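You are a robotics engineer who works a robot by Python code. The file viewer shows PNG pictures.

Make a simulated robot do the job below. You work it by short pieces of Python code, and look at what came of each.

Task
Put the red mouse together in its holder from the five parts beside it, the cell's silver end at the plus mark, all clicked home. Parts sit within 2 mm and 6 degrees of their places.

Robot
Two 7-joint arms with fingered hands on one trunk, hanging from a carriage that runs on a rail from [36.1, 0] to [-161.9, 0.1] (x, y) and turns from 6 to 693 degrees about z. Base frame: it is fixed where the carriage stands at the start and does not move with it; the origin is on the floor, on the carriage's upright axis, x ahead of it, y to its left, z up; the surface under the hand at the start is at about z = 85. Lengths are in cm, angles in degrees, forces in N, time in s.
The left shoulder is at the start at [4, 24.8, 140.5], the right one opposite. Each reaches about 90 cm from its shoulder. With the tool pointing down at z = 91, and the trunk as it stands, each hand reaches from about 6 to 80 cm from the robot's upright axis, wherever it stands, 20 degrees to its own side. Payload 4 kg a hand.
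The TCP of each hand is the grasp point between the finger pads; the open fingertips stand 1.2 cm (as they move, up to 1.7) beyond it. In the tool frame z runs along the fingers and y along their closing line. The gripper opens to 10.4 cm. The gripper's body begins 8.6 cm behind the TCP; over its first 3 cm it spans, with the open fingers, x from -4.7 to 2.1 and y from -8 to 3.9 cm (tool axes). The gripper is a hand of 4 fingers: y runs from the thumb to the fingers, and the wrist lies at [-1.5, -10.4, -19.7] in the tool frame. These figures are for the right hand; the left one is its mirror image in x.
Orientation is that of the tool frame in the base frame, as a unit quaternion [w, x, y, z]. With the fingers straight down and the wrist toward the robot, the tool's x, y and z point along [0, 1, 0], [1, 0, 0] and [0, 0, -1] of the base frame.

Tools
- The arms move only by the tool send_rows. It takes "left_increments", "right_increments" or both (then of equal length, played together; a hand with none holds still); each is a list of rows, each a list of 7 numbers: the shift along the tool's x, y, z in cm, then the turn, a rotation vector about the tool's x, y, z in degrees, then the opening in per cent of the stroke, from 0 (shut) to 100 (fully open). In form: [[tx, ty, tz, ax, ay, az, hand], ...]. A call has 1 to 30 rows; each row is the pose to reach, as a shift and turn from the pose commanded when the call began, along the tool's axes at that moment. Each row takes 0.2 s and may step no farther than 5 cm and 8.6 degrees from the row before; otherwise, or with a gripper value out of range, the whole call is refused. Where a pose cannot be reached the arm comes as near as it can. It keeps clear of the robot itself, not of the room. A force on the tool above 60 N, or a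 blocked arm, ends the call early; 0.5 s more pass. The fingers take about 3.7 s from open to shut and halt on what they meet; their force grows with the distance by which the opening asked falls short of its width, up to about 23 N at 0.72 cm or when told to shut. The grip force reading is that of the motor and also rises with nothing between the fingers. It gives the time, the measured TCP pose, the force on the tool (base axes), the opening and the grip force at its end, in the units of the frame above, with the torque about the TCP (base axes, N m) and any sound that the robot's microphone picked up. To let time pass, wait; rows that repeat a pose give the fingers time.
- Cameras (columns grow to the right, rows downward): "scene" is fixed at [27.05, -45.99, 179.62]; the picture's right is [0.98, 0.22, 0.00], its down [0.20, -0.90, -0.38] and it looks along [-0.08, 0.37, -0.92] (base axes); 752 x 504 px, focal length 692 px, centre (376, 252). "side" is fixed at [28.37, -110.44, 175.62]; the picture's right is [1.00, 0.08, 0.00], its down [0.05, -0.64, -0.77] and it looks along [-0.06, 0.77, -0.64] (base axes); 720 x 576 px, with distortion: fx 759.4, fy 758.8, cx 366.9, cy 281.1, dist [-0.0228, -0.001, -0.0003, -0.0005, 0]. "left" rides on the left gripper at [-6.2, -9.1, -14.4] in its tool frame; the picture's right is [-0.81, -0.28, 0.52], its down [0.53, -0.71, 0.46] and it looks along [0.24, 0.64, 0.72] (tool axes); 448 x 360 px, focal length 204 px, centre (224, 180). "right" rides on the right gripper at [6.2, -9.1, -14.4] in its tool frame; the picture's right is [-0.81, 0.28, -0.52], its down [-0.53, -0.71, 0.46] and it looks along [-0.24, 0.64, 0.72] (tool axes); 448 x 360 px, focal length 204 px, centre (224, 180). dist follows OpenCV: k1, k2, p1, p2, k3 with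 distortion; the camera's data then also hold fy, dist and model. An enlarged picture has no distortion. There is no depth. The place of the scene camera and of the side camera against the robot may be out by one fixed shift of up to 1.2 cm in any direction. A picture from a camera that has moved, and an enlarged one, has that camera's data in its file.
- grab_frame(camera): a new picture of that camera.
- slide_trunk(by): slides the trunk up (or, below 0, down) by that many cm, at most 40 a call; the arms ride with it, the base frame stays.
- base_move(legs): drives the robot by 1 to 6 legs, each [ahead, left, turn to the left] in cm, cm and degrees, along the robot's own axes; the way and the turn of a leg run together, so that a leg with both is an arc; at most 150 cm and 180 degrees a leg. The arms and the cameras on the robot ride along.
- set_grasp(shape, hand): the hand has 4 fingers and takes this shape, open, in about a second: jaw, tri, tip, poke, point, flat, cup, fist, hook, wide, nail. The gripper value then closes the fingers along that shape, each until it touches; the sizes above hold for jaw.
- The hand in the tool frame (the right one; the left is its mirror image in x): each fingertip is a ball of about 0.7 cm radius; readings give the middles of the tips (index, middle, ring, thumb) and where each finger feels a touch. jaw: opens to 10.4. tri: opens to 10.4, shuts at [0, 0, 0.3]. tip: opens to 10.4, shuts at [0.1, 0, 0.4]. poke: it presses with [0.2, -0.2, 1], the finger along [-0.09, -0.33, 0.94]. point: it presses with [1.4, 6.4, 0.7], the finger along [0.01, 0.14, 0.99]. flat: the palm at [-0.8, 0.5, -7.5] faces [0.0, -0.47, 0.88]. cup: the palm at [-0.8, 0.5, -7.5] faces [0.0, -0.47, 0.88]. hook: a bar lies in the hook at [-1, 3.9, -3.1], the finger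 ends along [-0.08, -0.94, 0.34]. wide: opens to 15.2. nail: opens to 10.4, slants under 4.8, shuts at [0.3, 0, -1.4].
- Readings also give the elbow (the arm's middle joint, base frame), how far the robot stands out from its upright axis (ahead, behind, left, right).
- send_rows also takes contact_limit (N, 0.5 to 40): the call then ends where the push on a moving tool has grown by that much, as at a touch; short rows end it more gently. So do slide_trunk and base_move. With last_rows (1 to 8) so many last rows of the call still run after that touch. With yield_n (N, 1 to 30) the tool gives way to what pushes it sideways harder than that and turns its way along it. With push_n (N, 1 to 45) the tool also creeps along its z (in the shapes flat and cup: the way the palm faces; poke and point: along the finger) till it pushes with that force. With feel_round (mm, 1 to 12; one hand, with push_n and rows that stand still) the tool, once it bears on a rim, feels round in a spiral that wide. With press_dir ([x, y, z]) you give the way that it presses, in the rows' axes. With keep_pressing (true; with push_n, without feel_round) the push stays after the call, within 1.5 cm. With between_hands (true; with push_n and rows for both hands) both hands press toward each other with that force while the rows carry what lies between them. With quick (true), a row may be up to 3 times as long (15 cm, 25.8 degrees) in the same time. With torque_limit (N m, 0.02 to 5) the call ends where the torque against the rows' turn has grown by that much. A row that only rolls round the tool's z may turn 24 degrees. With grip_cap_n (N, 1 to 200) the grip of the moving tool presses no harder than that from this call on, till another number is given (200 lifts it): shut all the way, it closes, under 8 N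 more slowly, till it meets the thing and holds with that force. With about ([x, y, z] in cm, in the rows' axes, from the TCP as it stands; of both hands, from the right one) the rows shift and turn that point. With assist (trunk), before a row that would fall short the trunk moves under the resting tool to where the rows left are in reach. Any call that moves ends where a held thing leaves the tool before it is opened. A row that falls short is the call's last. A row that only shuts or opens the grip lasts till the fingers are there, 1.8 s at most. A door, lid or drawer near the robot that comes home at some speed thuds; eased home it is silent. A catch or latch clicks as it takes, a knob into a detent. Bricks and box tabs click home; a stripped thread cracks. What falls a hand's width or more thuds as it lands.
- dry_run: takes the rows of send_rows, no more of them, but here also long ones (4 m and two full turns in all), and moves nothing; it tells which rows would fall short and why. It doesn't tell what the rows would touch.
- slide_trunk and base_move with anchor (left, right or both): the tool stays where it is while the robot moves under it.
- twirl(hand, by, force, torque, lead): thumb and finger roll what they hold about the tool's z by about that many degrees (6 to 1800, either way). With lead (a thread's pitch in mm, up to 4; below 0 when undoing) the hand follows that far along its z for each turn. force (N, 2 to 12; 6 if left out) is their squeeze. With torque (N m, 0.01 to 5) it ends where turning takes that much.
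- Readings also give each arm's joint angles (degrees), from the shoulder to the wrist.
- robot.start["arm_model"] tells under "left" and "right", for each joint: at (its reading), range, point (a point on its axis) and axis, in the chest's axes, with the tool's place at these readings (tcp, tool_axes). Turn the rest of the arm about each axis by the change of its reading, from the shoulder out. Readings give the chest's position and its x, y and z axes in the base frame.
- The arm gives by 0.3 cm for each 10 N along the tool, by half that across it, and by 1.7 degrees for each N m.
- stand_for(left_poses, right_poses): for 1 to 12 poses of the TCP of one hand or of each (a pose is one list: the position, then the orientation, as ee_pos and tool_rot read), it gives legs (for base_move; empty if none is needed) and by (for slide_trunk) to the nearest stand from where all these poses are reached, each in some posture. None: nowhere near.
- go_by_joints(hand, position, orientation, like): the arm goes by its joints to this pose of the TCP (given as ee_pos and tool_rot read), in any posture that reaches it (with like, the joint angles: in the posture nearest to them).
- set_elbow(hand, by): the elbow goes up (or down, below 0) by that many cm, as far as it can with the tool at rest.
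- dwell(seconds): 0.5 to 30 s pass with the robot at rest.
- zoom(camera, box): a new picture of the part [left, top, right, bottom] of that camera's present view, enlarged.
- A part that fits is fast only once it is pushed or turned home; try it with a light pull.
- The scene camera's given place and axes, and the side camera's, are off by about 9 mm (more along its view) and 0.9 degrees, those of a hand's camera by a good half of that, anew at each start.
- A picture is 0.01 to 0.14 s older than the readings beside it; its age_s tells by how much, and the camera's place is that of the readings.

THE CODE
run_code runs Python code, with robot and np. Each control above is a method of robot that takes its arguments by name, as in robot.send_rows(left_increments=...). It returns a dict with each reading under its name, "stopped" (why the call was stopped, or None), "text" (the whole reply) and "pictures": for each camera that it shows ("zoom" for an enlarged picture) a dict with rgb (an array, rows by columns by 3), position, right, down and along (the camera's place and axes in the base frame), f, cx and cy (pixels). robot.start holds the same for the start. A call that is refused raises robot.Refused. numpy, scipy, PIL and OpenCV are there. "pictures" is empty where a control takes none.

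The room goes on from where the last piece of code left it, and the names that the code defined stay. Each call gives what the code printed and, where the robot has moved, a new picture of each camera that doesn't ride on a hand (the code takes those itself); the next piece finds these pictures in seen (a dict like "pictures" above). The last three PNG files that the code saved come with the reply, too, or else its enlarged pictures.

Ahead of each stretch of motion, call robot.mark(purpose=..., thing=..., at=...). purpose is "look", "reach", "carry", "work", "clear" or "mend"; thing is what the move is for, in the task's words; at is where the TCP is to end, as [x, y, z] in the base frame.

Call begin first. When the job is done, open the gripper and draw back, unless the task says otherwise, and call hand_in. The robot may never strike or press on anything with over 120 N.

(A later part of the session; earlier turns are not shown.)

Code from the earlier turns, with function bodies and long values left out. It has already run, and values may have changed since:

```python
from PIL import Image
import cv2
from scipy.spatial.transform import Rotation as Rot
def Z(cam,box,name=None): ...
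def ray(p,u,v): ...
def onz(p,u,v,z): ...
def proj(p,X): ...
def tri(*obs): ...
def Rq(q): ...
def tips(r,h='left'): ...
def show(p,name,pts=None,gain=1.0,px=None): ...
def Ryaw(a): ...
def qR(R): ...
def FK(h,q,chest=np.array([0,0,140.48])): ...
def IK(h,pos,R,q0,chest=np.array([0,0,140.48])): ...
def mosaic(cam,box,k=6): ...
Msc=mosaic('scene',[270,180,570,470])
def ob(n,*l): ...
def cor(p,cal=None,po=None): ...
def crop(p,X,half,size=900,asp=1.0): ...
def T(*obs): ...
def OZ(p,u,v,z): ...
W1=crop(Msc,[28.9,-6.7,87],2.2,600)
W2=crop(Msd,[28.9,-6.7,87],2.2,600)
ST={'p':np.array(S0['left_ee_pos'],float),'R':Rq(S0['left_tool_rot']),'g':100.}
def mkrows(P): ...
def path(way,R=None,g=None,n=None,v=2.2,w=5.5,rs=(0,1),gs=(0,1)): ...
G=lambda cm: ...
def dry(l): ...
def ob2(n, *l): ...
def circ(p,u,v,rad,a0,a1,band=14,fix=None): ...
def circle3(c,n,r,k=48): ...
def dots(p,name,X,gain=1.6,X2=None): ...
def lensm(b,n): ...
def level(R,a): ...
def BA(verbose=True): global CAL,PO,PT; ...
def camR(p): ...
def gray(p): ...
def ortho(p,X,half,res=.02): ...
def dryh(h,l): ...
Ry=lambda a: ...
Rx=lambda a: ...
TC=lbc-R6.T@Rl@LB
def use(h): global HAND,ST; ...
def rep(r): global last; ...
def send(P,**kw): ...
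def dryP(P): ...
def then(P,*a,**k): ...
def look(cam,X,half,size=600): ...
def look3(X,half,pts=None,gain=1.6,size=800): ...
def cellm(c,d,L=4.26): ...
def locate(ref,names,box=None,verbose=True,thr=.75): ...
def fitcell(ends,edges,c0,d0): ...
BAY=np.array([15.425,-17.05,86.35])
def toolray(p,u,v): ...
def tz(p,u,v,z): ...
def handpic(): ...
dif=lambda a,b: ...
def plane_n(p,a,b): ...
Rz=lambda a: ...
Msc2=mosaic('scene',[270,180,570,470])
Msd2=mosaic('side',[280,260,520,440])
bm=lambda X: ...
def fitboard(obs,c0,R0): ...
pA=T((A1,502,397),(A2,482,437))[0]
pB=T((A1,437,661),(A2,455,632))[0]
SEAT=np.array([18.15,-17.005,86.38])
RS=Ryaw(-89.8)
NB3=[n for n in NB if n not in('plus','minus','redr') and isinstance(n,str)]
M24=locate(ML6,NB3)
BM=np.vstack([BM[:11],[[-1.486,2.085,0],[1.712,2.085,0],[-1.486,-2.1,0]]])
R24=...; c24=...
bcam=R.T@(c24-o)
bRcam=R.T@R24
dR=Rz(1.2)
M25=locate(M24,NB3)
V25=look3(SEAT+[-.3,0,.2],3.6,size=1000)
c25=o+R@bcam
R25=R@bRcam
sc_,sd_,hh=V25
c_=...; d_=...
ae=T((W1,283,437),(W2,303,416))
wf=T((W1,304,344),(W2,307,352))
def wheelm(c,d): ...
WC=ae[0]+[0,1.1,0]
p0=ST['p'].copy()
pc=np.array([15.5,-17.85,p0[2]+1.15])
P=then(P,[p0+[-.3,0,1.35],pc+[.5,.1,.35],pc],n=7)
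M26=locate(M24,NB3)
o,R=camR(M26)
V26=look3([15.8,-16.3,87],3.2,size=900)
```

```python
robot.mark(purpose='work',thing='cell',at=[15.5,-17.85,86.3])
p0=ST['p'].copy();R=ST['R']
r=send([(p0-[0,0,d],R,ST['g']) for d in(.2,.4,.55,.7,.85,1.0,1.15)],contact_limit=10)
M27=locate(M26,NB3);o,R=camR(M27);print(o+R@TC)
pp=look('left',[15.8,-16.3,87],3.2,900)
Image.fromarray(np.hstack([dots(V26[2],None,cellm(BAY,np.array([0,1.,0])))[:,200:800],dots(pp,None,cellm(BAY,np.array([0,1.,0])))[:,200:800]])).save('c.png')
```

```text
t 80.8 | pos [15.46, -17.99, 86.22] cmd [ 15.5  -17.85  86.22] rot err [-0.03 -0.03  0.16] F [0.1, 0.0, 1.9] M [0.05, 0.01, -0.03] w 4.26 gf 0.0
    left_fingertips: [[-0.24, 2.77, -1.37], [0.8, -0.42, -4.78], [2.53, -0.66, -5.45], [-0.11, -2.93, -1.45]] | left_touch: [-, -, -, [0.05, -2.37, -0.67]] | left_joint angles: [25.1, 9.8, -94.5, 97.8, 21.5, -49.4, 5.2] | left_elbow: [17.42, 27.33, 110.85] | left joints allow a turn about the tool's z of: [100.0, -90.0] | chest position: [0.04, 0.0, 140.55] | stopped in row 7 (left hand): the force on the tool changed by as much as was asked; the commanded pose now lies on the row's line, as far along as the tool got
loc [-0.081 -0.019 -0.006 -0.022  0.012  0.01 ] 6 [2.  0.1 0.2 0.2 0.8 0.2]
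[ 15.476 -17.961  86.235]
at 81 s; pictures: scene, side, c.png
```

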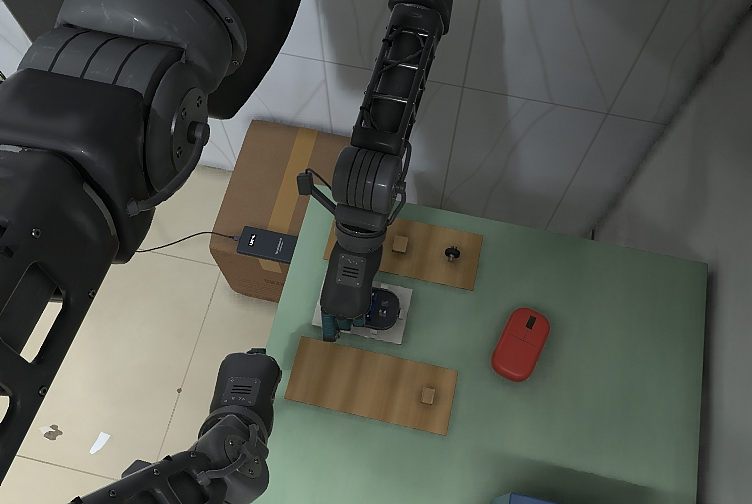

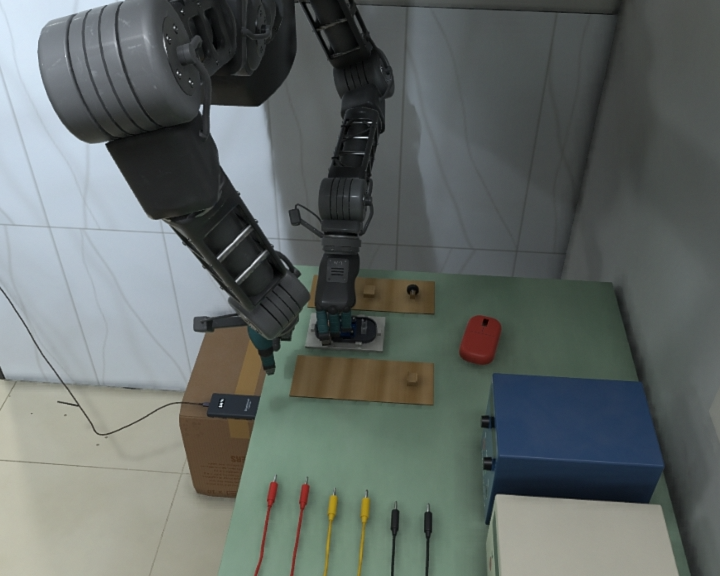

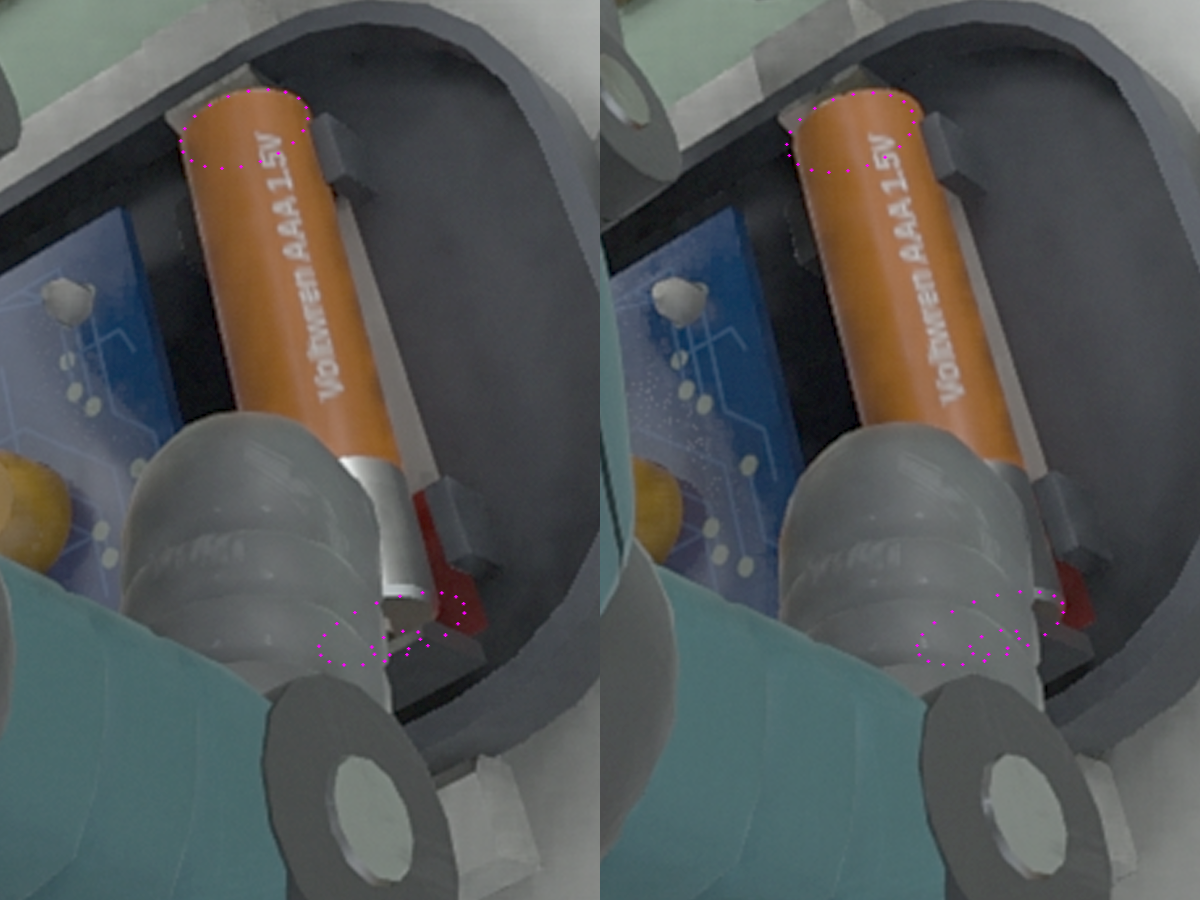

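```python
ST['p']=o+R@TC-[0,0,.05]
WC=np.array([29.09,-6.52,86.54])
robot.mark(purpose='clear',thing='cell',at=[17.5,-16.2,91])
r=send(path([ST['p']+[.1,.1,1.5],[17.5,-16.2,91]],Ryaw(-75),n=6,rs=(.3,1)))
robot.mark(purpose='reach',thing='wheel',at=[29.1,-6.45,87.2])
rep(robot.set_grasp(shape='tip',hand='left'));ST['g']=100.
tg=np.array([29.12,-6.45,89.0])
P=path([tg+[-1.2,-1,2],tg],Ryaw(0),G(3.4),n=18,gs=(0,.8));dryP(P)
r=send(P);print(tips(r))
V28=look3(WC+[0,0,1],3.6,tips(r)[[0,3]],size=900)
```

```text
t 82.6 | pos [17.31, -16.05, 90.81] cmd [ 17.5 -16.2  91. ] rot err [-0.26  0.2   0.4 ] F [0.0, -0.5, 0.5] M [-0.01, 0.01, 0.0] w 4.26 gf 0.0
    left_fingertips: [[-0.24, 2.77, -1.37], [0.8, -0.42, -4.78], [2.53, -0.66, -5.45], [-0.11, -2.93, -1.45]] | left_joint angles: [20.4, 14.0, -88.5, 108.9, 10.2, -59.4, 18.4] | left_elbow: [15.67, 29.83, 110.29] | left joints allow a turn about the tool's z of: [140.0, -80.0] | chest position: [0.02, 0.0, 140.55]
t 83.5 | pos [17.33, -16.06, 90.81] cmd [ 17.5 -16.2  91. ] rot err [-0.14  0.21  0.29] F [0.3, 0.2, 0.4] M [-0.03, -0.03, 0.01] w 9.72 gf 0.1
    left_fingertips: [[0.06, 5.62, 0.33], [0.8, -0.42, -4.78], [2.53, -0.66, -5.45], [-0.1, -5.89, 0.2]] | left_joint angles: [20.5, 13.9, -88.6, 108.8, 10.2, -59.4, 18.3] | left_elbow: [15.67, 29.83, 110.29] | chest position: [0.03, 0.0, 140.55]
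every row is in reach
t 87.7 | pos [29.05, -6.33, 88.82] cmd [29.12 -6.45 89.  ] rot err [-0.24  0.4   0.24] F [0.3, -0.2, -0.4] M [0.03, 0.02, -0.03] w 3.27 gf 0.0
    left_fingertips: [[-0.05, 2.43, 0.37], [0.9, -0.4, -4.86], [2.53, -0.66, -5.45], [0.03, -2.54, 0.31]] | left_joint angles: [0.8, 10.5, -67.9, 105.3, -29.4, -82.3, 69.6] | left_elbow: [5.61, 28.02, 108.19] | left joints allow a turn about the tool's z of: [280.0, -40.0] | chest position: [0.03, -0.01, 140.58]
[[31.478 -6.371 88.433]
 [28.68  -5.411 93.679]
 [28.418 -3.78  94.264]
 [26.508 -6.312 88.528]]
at 88 s; pictures: scene, side, a.png, b.png, c.png
```

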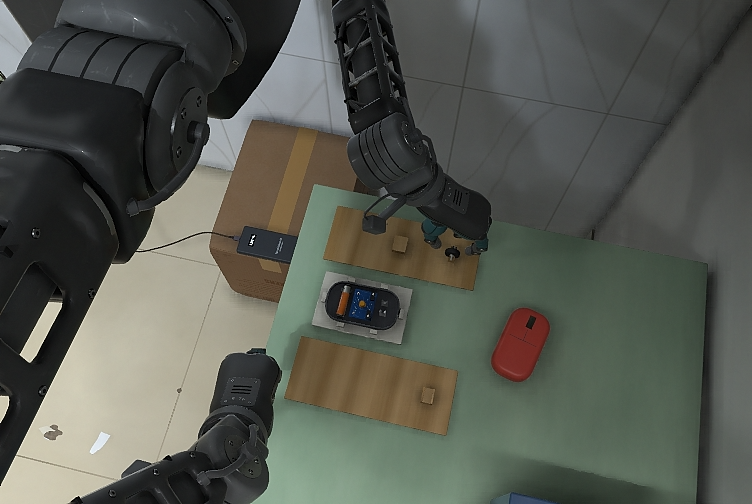

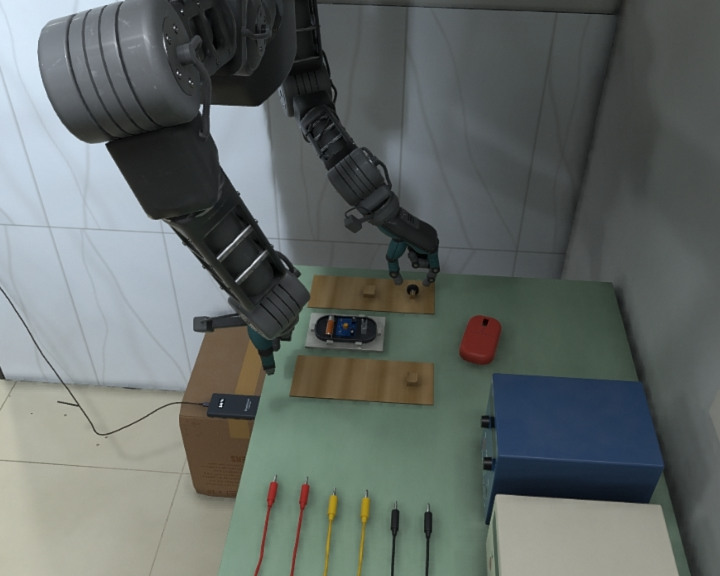

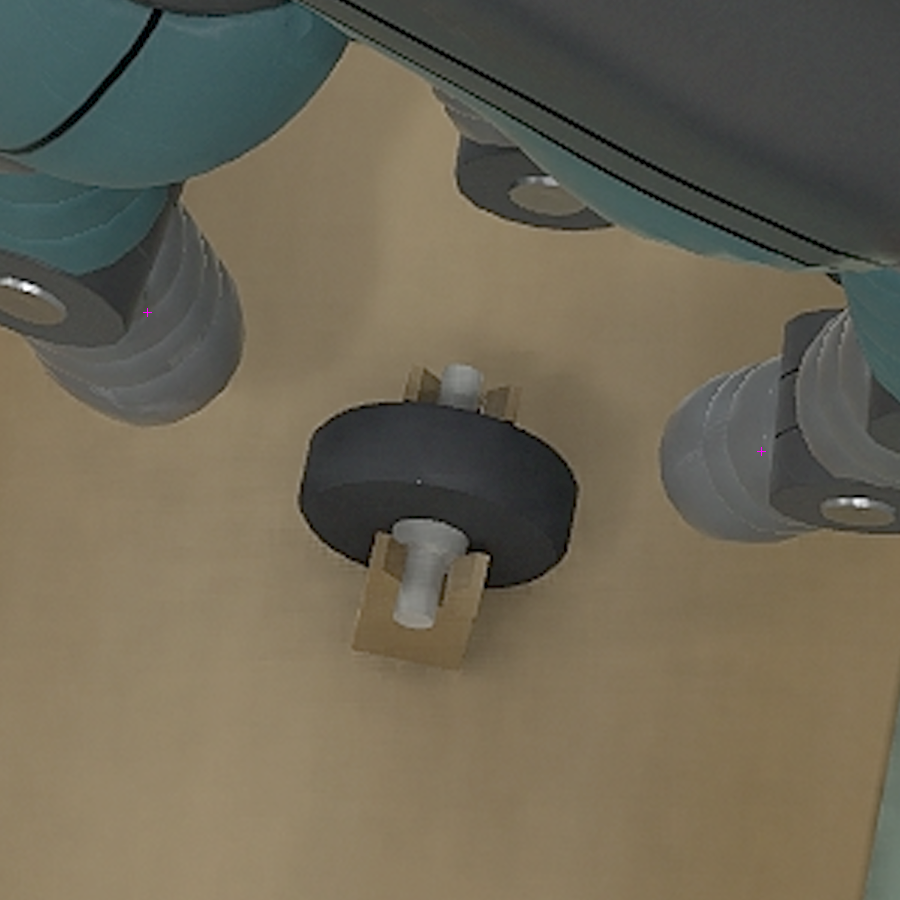

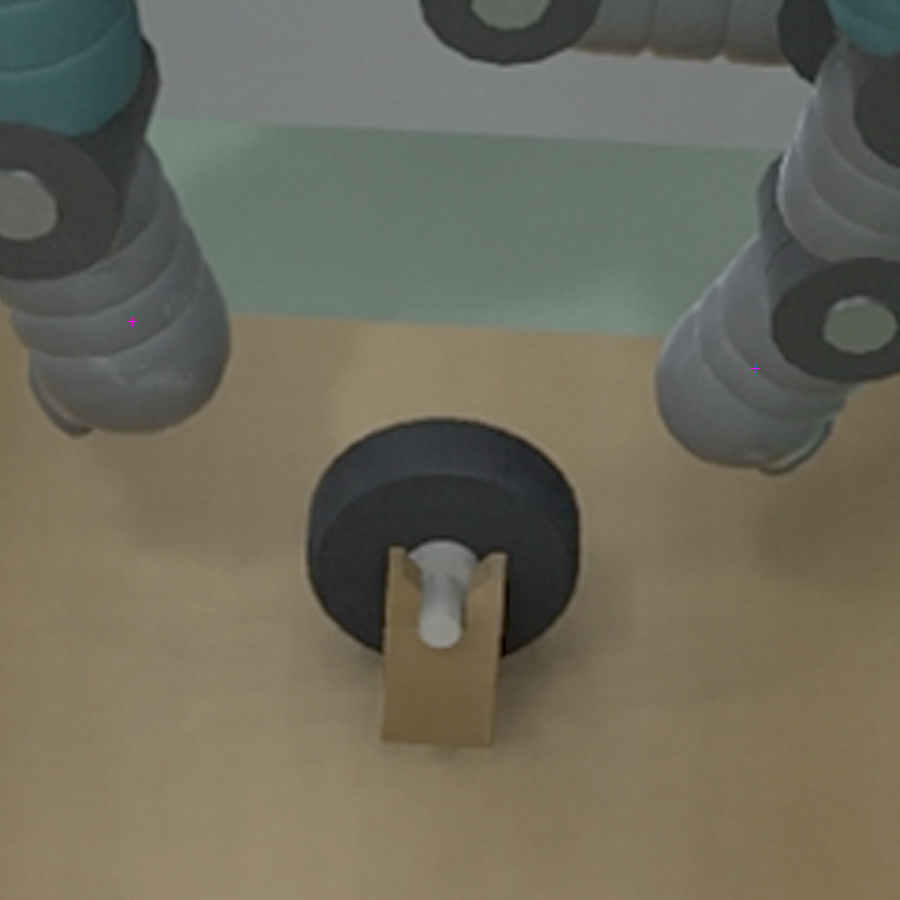

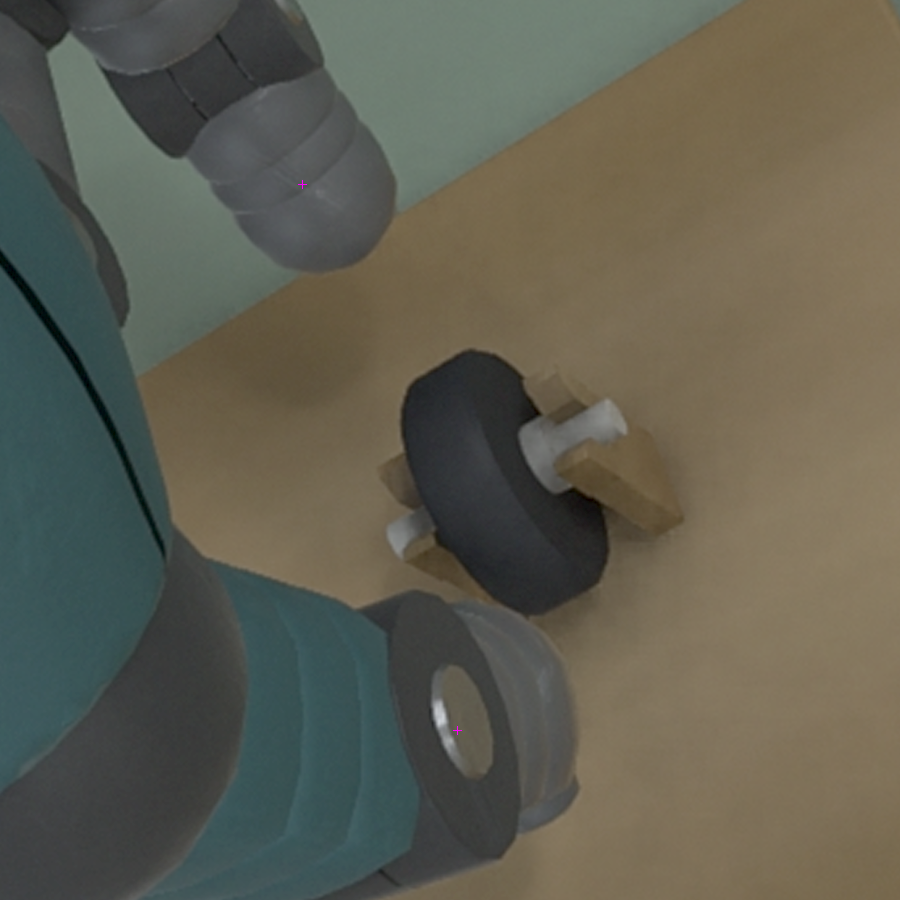

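```python
tt=[]
for s_,d_ in [((148,326,97,-10,125),(131,335,99,0,110)),((750,452,89,85,230),(746,379,89,95,210))]:
    c1=circ(V28[0],*s_,fix=s_[2]);c2=circ(V28[1],*d_,fix=d_[2]);X=T((V28[0],*c1[:2]),(V28[1],*c2[:2]));print(c1,c2,X);tt.append(X[0])
mid=(tt[0]+tt[1])/2+[.035,0,0];d=WC+[0,0,.27]-mid;print(d)
assert abs(d[0])<.4 and abs(d[1])<.4
r=send(path([ST['p']+d],g=G(3.0),n=5),contact_limit=3)
V29=look3(WC+[0,0,.3],3.0,size=900)
```

```text
[147.815 328.699  96.997] [133.018 335.779  98.998] (array([26.527, -6.421, 88.467]), [0.011, 0.011])
[748.906 457.517  88.989] [743.805 381.598  88.995] (array([31.394, -6.388, 88.304]), [0.002, 0.002])
[ 0.094 -0.115 -1.575]
t 89.1 | pos [29.12, -6.51, 87.3] cmd [29.21 -6.57 87.42] rot err [-0.24  0.4   0.24] F [-0.2, 0.5, 0.2] M [-0.01, 0.01, 0.01] w 3.07 gf 0.1
    left_fingertips: [[-0.08, 2.31, 0.39], [0.9, -0.4, -4.86], [2.53, -0.66, -5.45], [-0.03, -2.47, 0.3]] | left_joint angles: [0.7, 10.2, -68.0, 102.5, -29.9, -80.0, 70.8] | left_elbow: [5.63, 27.73, 108.29] | left joints allow a turn about the tool's z of: [270.0, -40.0] | chest position: [0.03, 0.01, 140.58]
at 89 s; pictures: scene, side, a.png, b.png, c.png
```

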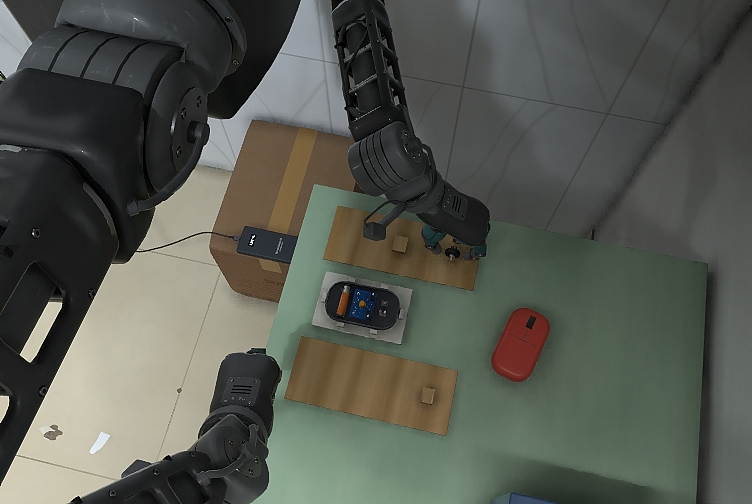

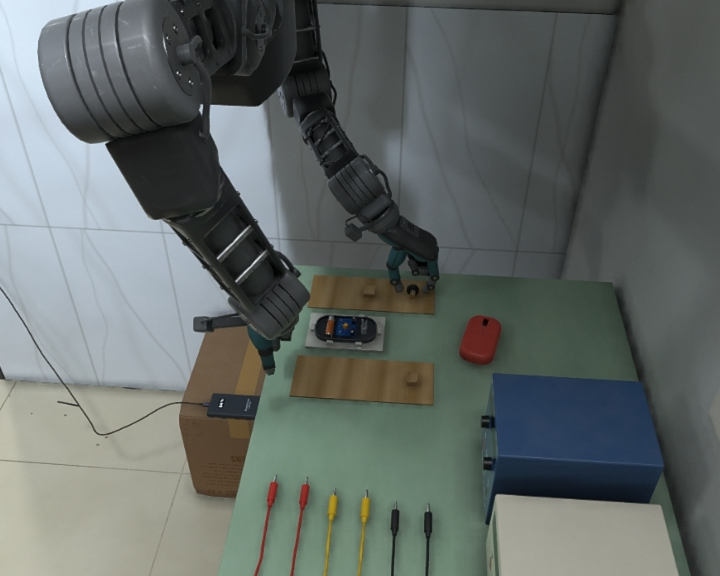

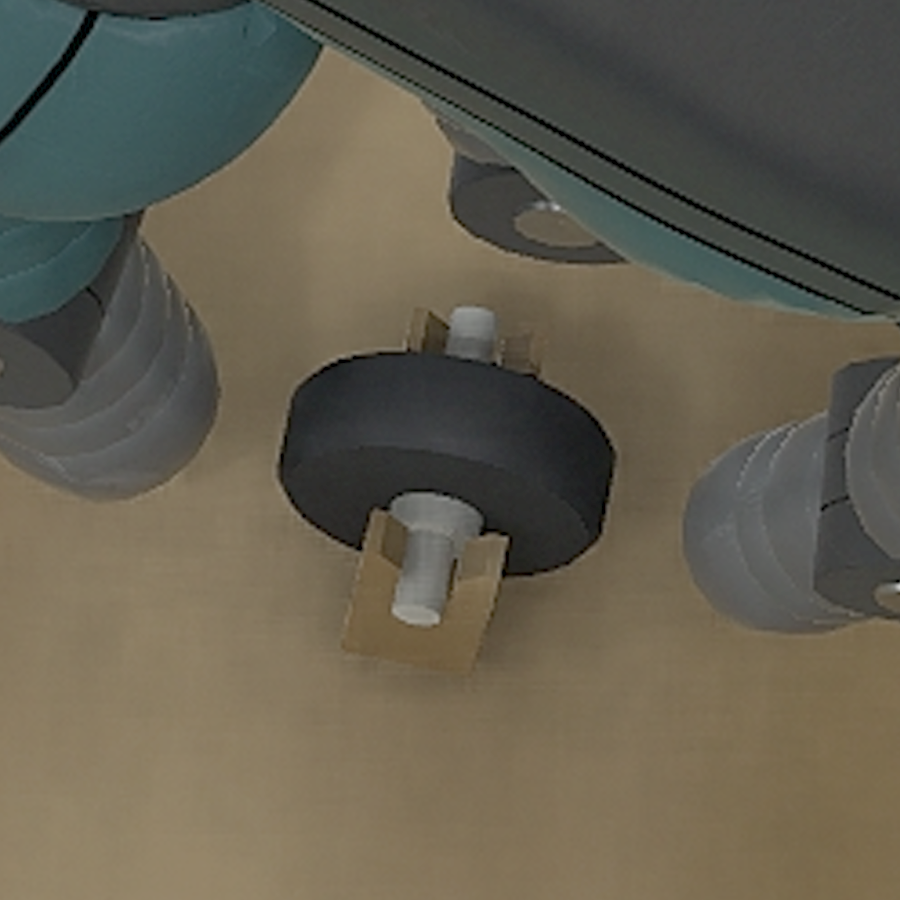

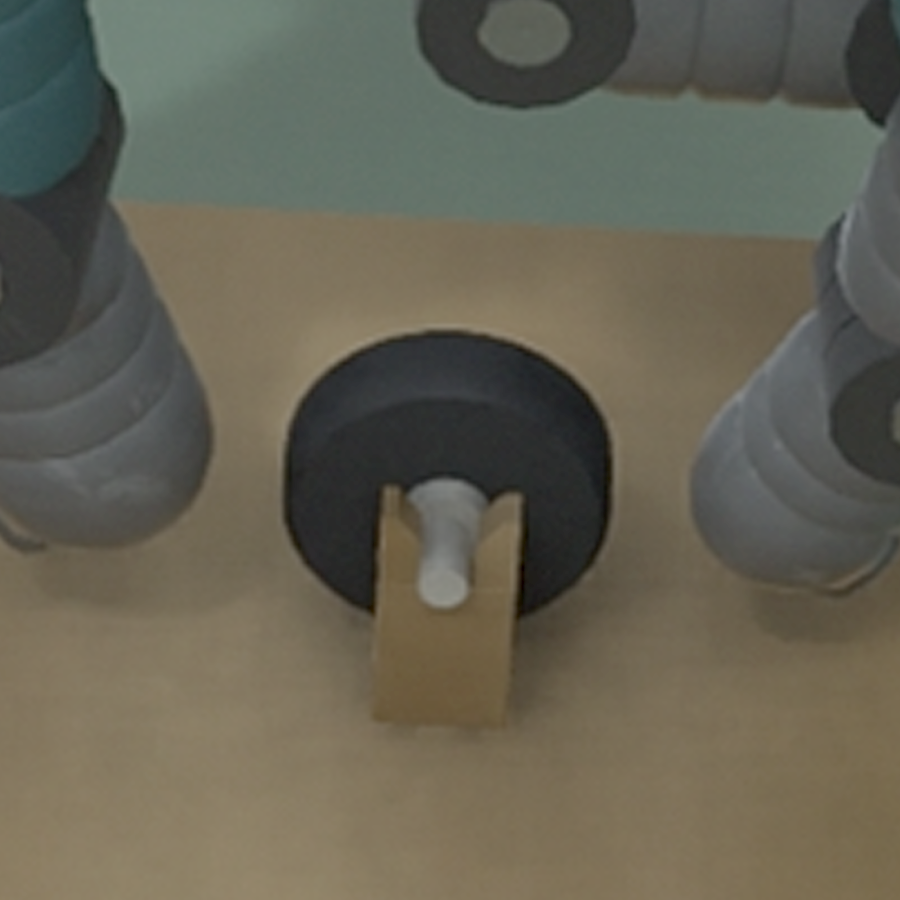

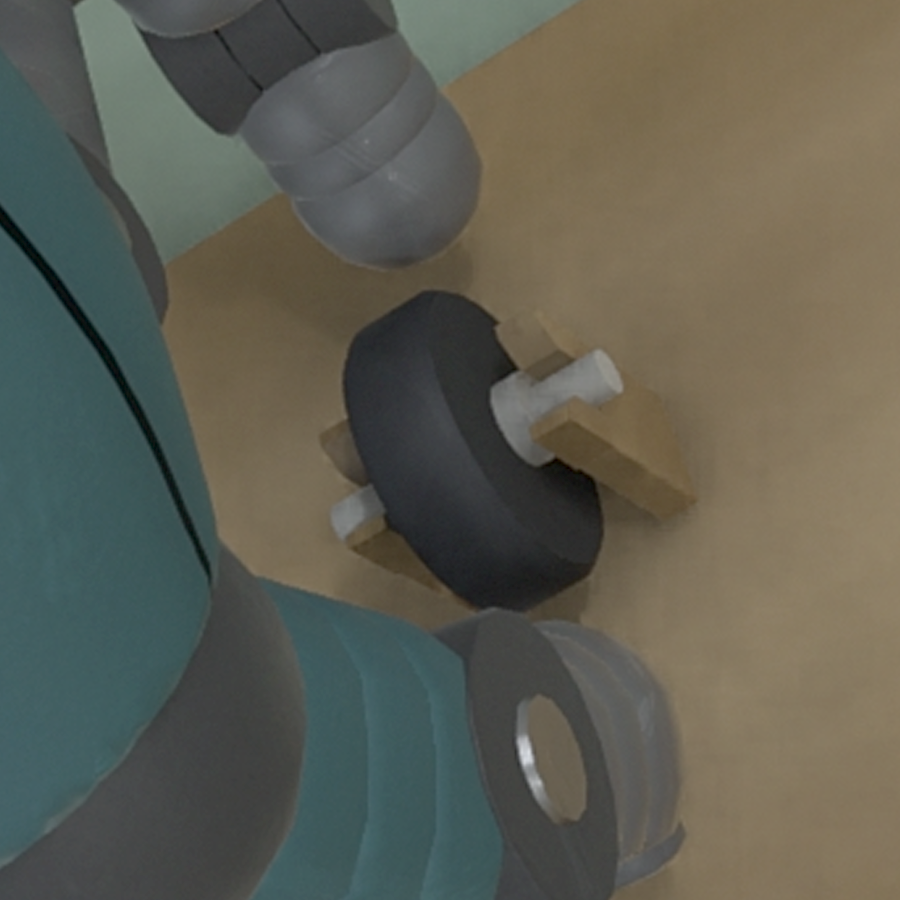

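```python
tt=[]
for s_,d_ in [((103,382,116,-10,120),(94,430,119,0,100)),((790,528,106,85,230),(798,483,107,95,210))]:
    c1=circ(V29[0],*s_,fix=s_[2]);c2=circ(V29[1],*d_,fix=d_[2]);X=T((V29[0],*c1[:2]),(V29[1],*c2[:2]));print(X,X[0]-WC);tt.append(X[0])
dy=WC[1]-(tt[0][1]+tt[1][1])/2;assert abs(dy)<.12
p=ST['p']+[0,dy,0]
r=send([(p,ST['R'],G(2.7)),(p,ST['R'],0),(p,ST['R'],0)],grip_cap_n=5)
V30=look3(WC+[0,0,.3],3.0,size=900)
```

```text
(array([26.741, -6.586, 86.89 ]), [0.01, 0.01]) [-2.349 -0.066  0.35 ]
(array([31.402, -6.545, 86.719]), [0.003, 0.003]) [ 2.312 -0.025  0.179]
t 90.6 | pos [29.15, -6.34, 87.27] cmd [29.21 -6.52 87.42] rot err [-0.24  0.4   0.24] F [-0.2, 0.6, 0.6] M [0.01, 0.03, 0.0] w 1.61 gf 5.0
    left_mean force: [-0.01, -0.12, 0.39] | left_fingertips: [[-0.03, 1.53, 0.44], [0.89, -0.28, -5.24], [2.49, -0.72, -5.99], [-0.06, -1.75, 0.33]] | left_touch: [[-0.08, 0.99, 0.37], -, -, [0.02, -1.14, 0.55]] | left_joint angles: [0.8, 10.2, -67.9, 102.5, -29.8, -80.0, 70.7] | left_elbow: [5.63, 27.73, 108.29] | left joints allow a turn about the tool's z of: [270.0, -40.0] | chest position: [0.03, 0.0, 140.58]
at 91 s; pictures: scene, side, a.png, b.png, c.png
```

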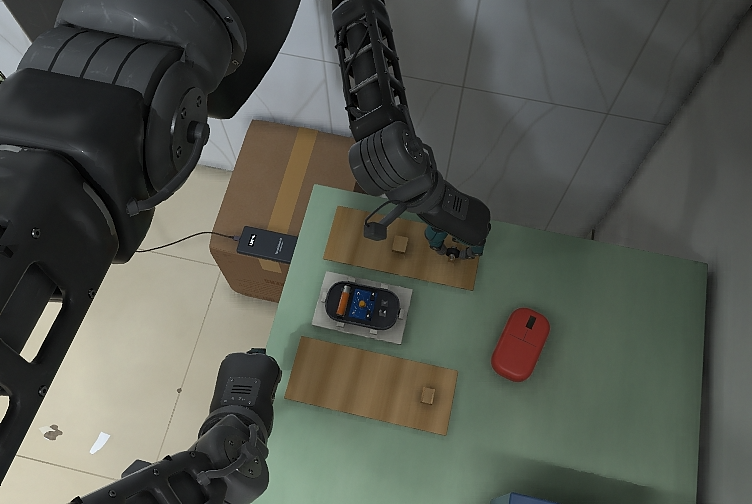

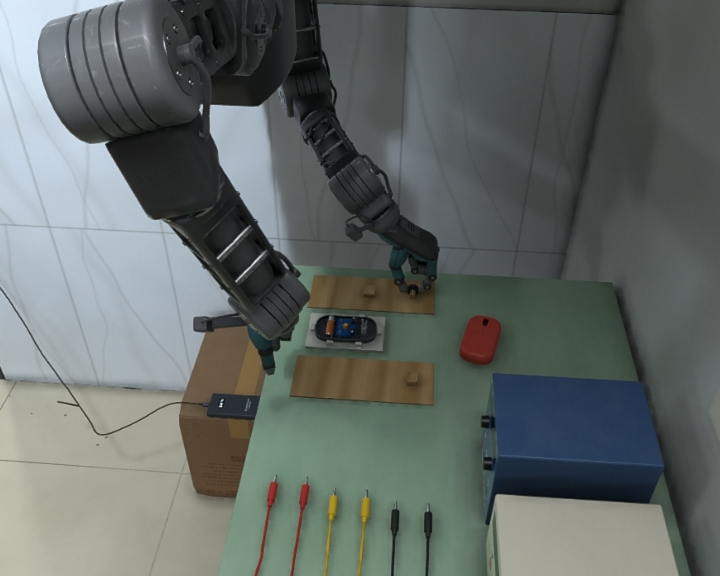

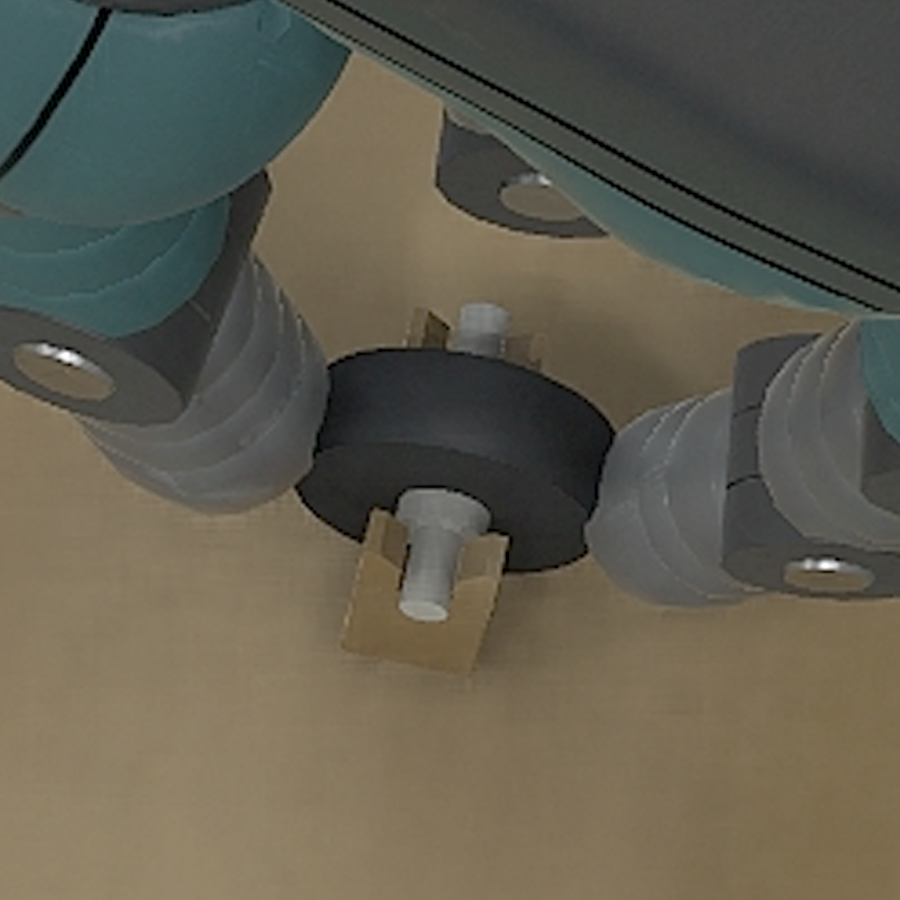

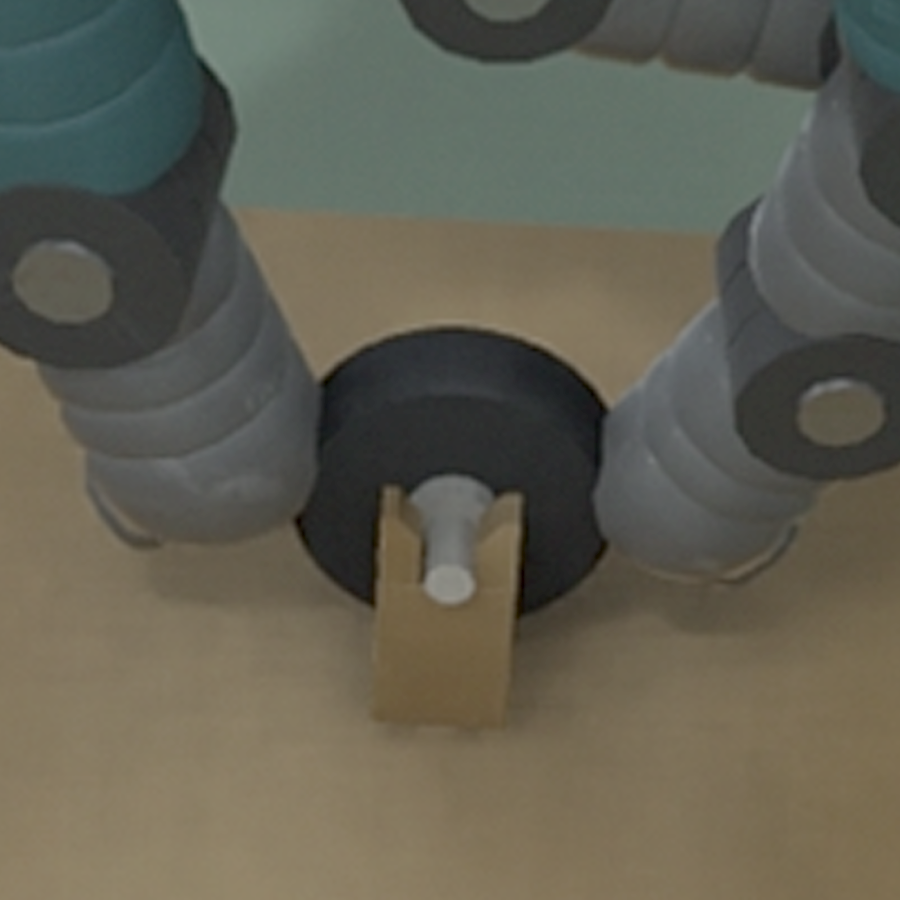

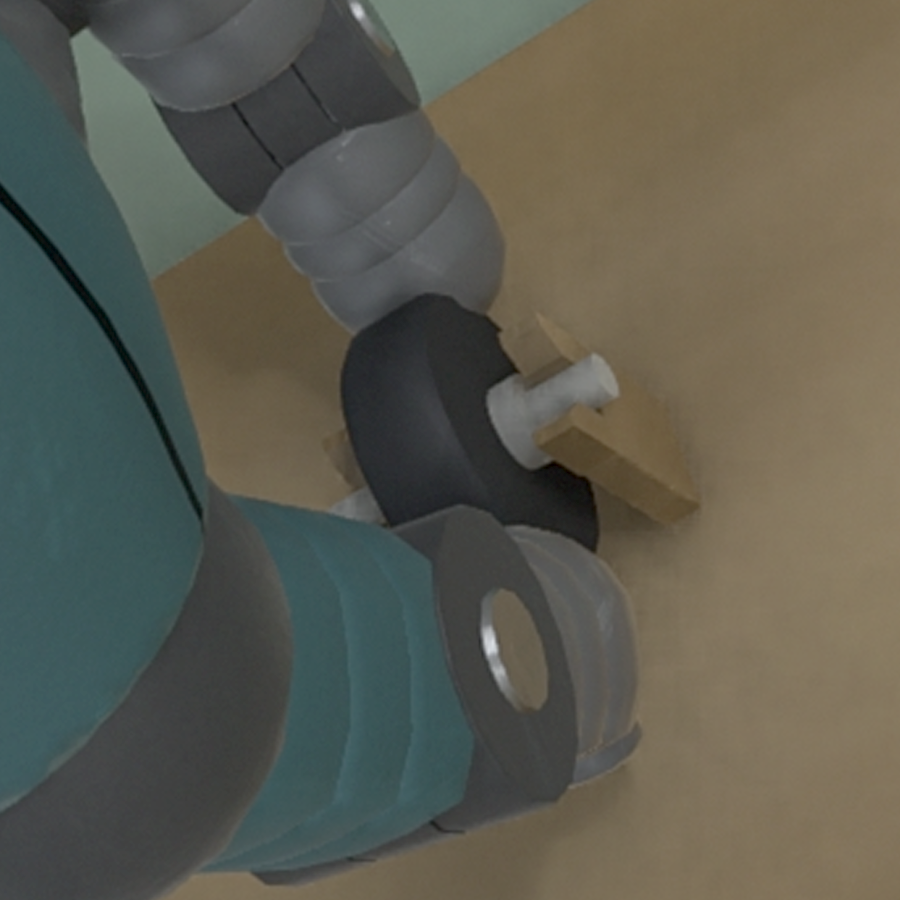

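```python
A3=look('scene',[21.2,-17,87],2.5,700);A4=look('side',[21.2,-17,87],2.5,700)
def shift(a,b,X,half=.6):
    lg=lambda a:np.log(cv2.cvtColor(a,cv2.COLOR_RGB2GRAY).astype(np.float32)+8)
    c=cv2.matchTemplate(lg(ortho(b,X,half+.25,.01)[0]),lg(ortho(a,X,half,.01)[0]),cv2.TM_CCOEFF_NORMED);j,i=np.unravel_index(c.argmax(),c.shape);return np.array([i-25,25-j,0])*.01
sh=(shift(Msc,A3,PT['forkA_floor'])+shift(Msc,A3,PT['forkB_floor']))/2
WS=(PT['forkA_floor']+PT['forkB_floor'])/2+sh+[0,-.01,.17];print(sh,WS)
WT=WC+[.05,.03,.01]-ST['p'];p0=ST['p'].copy()
tg=WS+[0,0,1.1]-WT
robot.mark(purpose='carry',thing='wheel',at=[float(x) for x in WS-WT])
P=[(p0+[0,0,d],ST['R'],0) for d in(.2,.6,1.2)]
P=then(P,[p0+[-.3,-.4,2.7],tg+[1.2,1.6,1.6],tg+[0.03,0.04,.8],tg],n=17);dryP(P)
r=send(P)
V31=look3(WS+[0,0,.6],3.0,size=900)
```

```text
[-0.035  0.04   0.   ] [ 21.175 -16.957  87.146]
every row is in reach
t 95.1 | pos [21.23, -16.84, 89.05] cmd [ 21.25 -16.99  89.12] rot err [-0.08  0.4   0.24] F [-0.4, 0.6, 0.2] M [-0.01, 0.01, 0.0] w 1.61 gf 4.8
    left_fingertips: [[-0.03, 1.53, 0.44], [0.89, -0.32, -5.52], [2.47, -0.41, -6.42], [-0.06, -1.75, 0.33]] | left_touch: [[-0.07, 1.13, 0.39], -, -, [0.0, -1.16, 0.51]] | left_joint angles: [6.9, -3.4, -85.6, 91.4, -30.0, -92.0, 83.9] | left_elbow: [8.2, 19.86, 108.55] | left joints allow a turn about the tool's z of: [200.0, -10.0] | chest position: [0.04, 0.0, 140.55]
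at 95 s; pictures: scene, side, a.png, b.png, c.png
```

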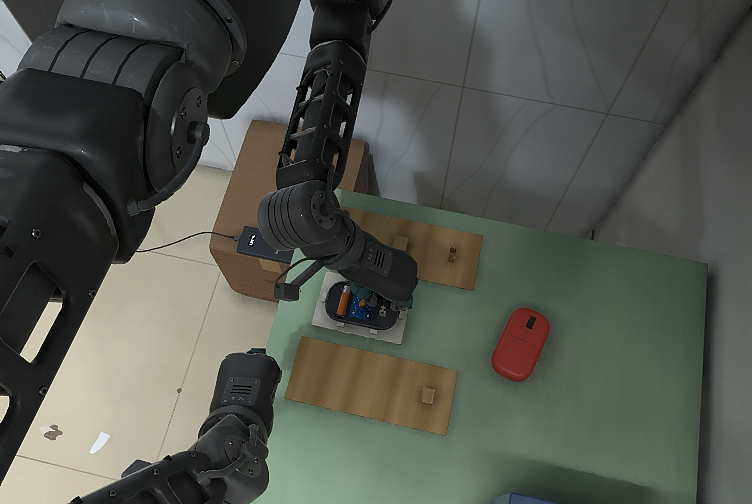

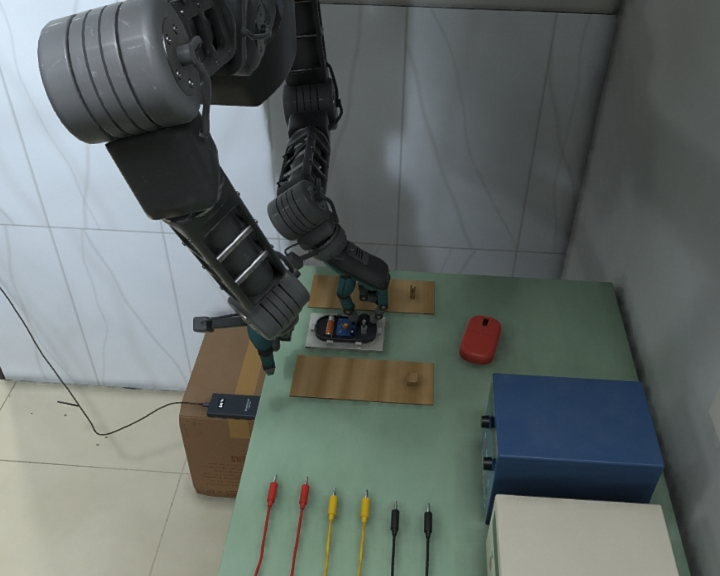

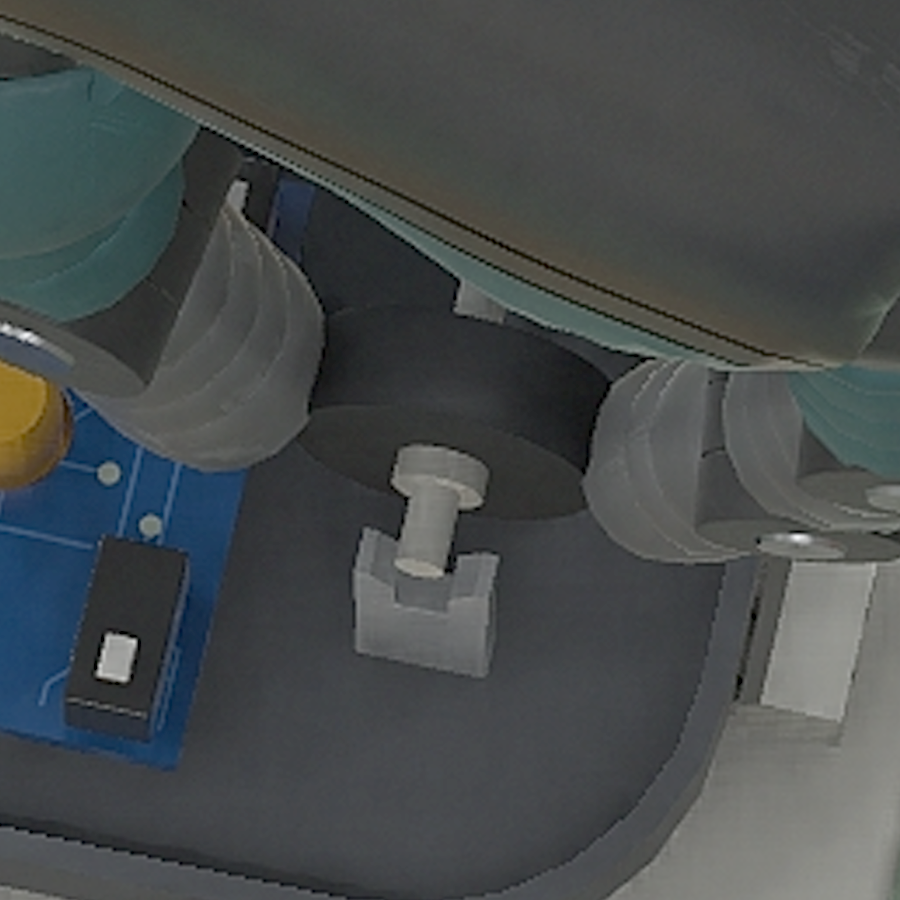

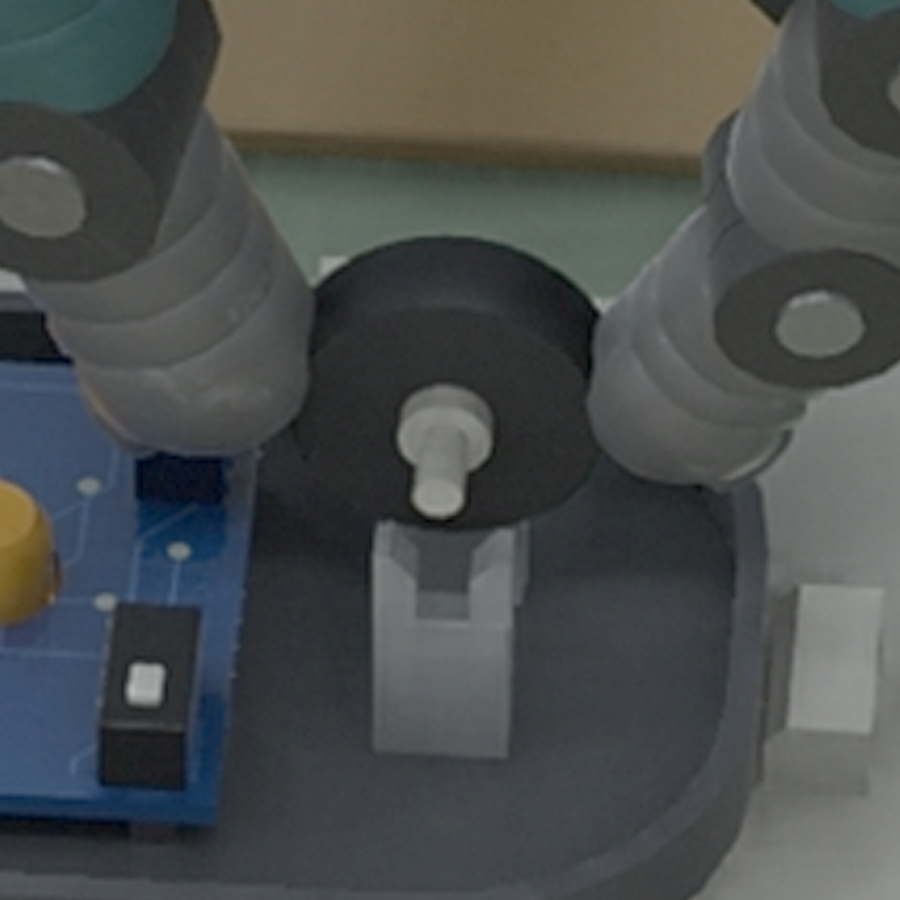

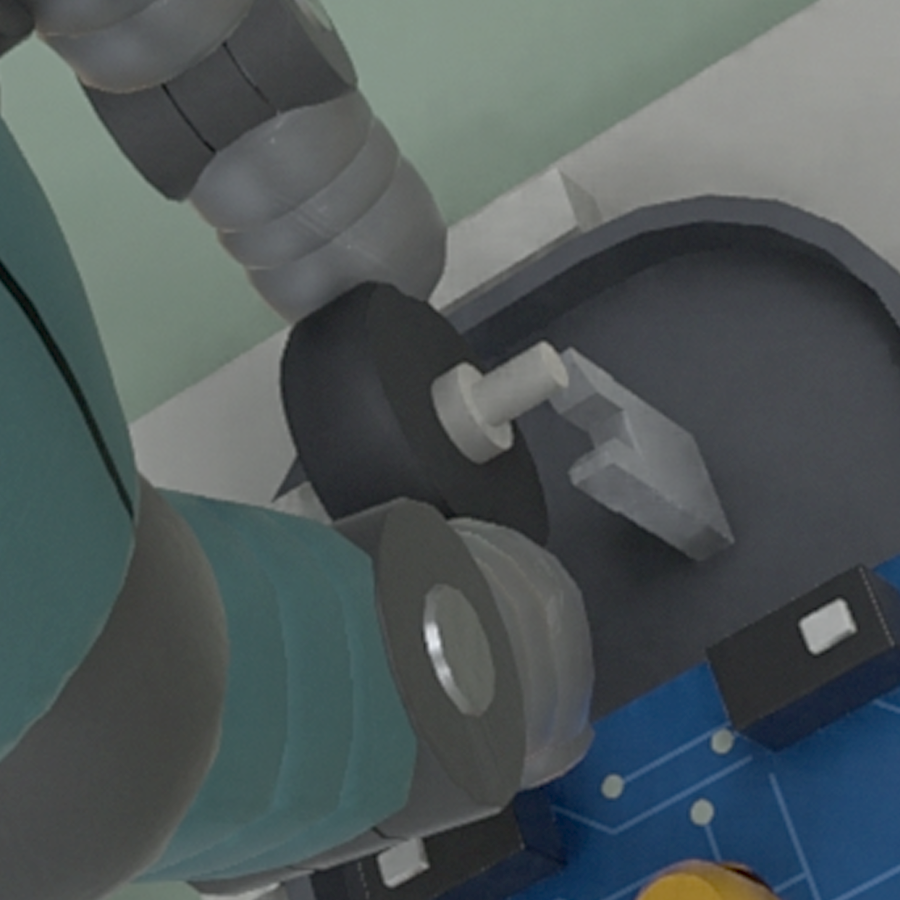

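```python
M31=locate(Msc,['R_of','R_on','NR_ol','NR_or','NL_ol','NL_or','w5','w6','L_on'],thr=.65)
sc_,sd_,hh=V31
ae=T((sc_,419,569),(sd_,438,498),(hh,555,366));hb=T((sc_,437,491),(sd_,444,438),(hh,488,405));fb=T((sc_,421,608),(sd_,442,618));print(ae,hb,fb)
print(T((sc_,419,569),(sd_,438,498)),T((sc_,437,491),(sd_,444,438)))
print('fork foot',T((sc_,486,676),(sd_,508,756)),T((sc_,357,652),(sd_,374,750),(hh,735,541)),OZ(hh,700,561,85.82))
c=ae[0]+[0,1.1,0]
def wheelm(c,d): return np.vstack([circle3(c-d*.32,d,1.09,28),circle3(c+d*.32,d,1.09,28),circle3(c-d*1.1,d,.17,8),circle3(c+d*1.1,d,.17,8),circle3(c-d*.52,d,.32,10)])
Image.fromarray(np.hstack([dots(p,None,wheelm(c,np.array([0,1.,0])),2)[200:700,230:730] for p in V31])).save('a.png')
```

```text
loc [-0.131  0.002  0.011  0.265  0.012 -0.107] 7 [0.8 0.2 0.2 0.3 0.3 2.8 0.3]
(array([ 21.178, -17.956,  88.236]), [0.009, 0.007, 0.006]) (array([ 21.174, -17.422,  88.268]), [0.013, 0.012, 0.015]) (array([ 21.19 , -17.864,  87.064]), [0.006, 0.006])
(array([ 21.179, -17.964,  88.243]), [0.007, 0.007]) (array([ 21.178, -17.424,  88.285]), [0.009, 0.009])
fork foot (array([ 21.642, -17.857,  85.826]), [0.002, 0.002]) (array([ 20.744, -17.881,  85.82 ]), [0.007, 0.009, 0.011]) [ 20.731 -17.595  85.82 ]
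at 95 s; pictures: a.png
```

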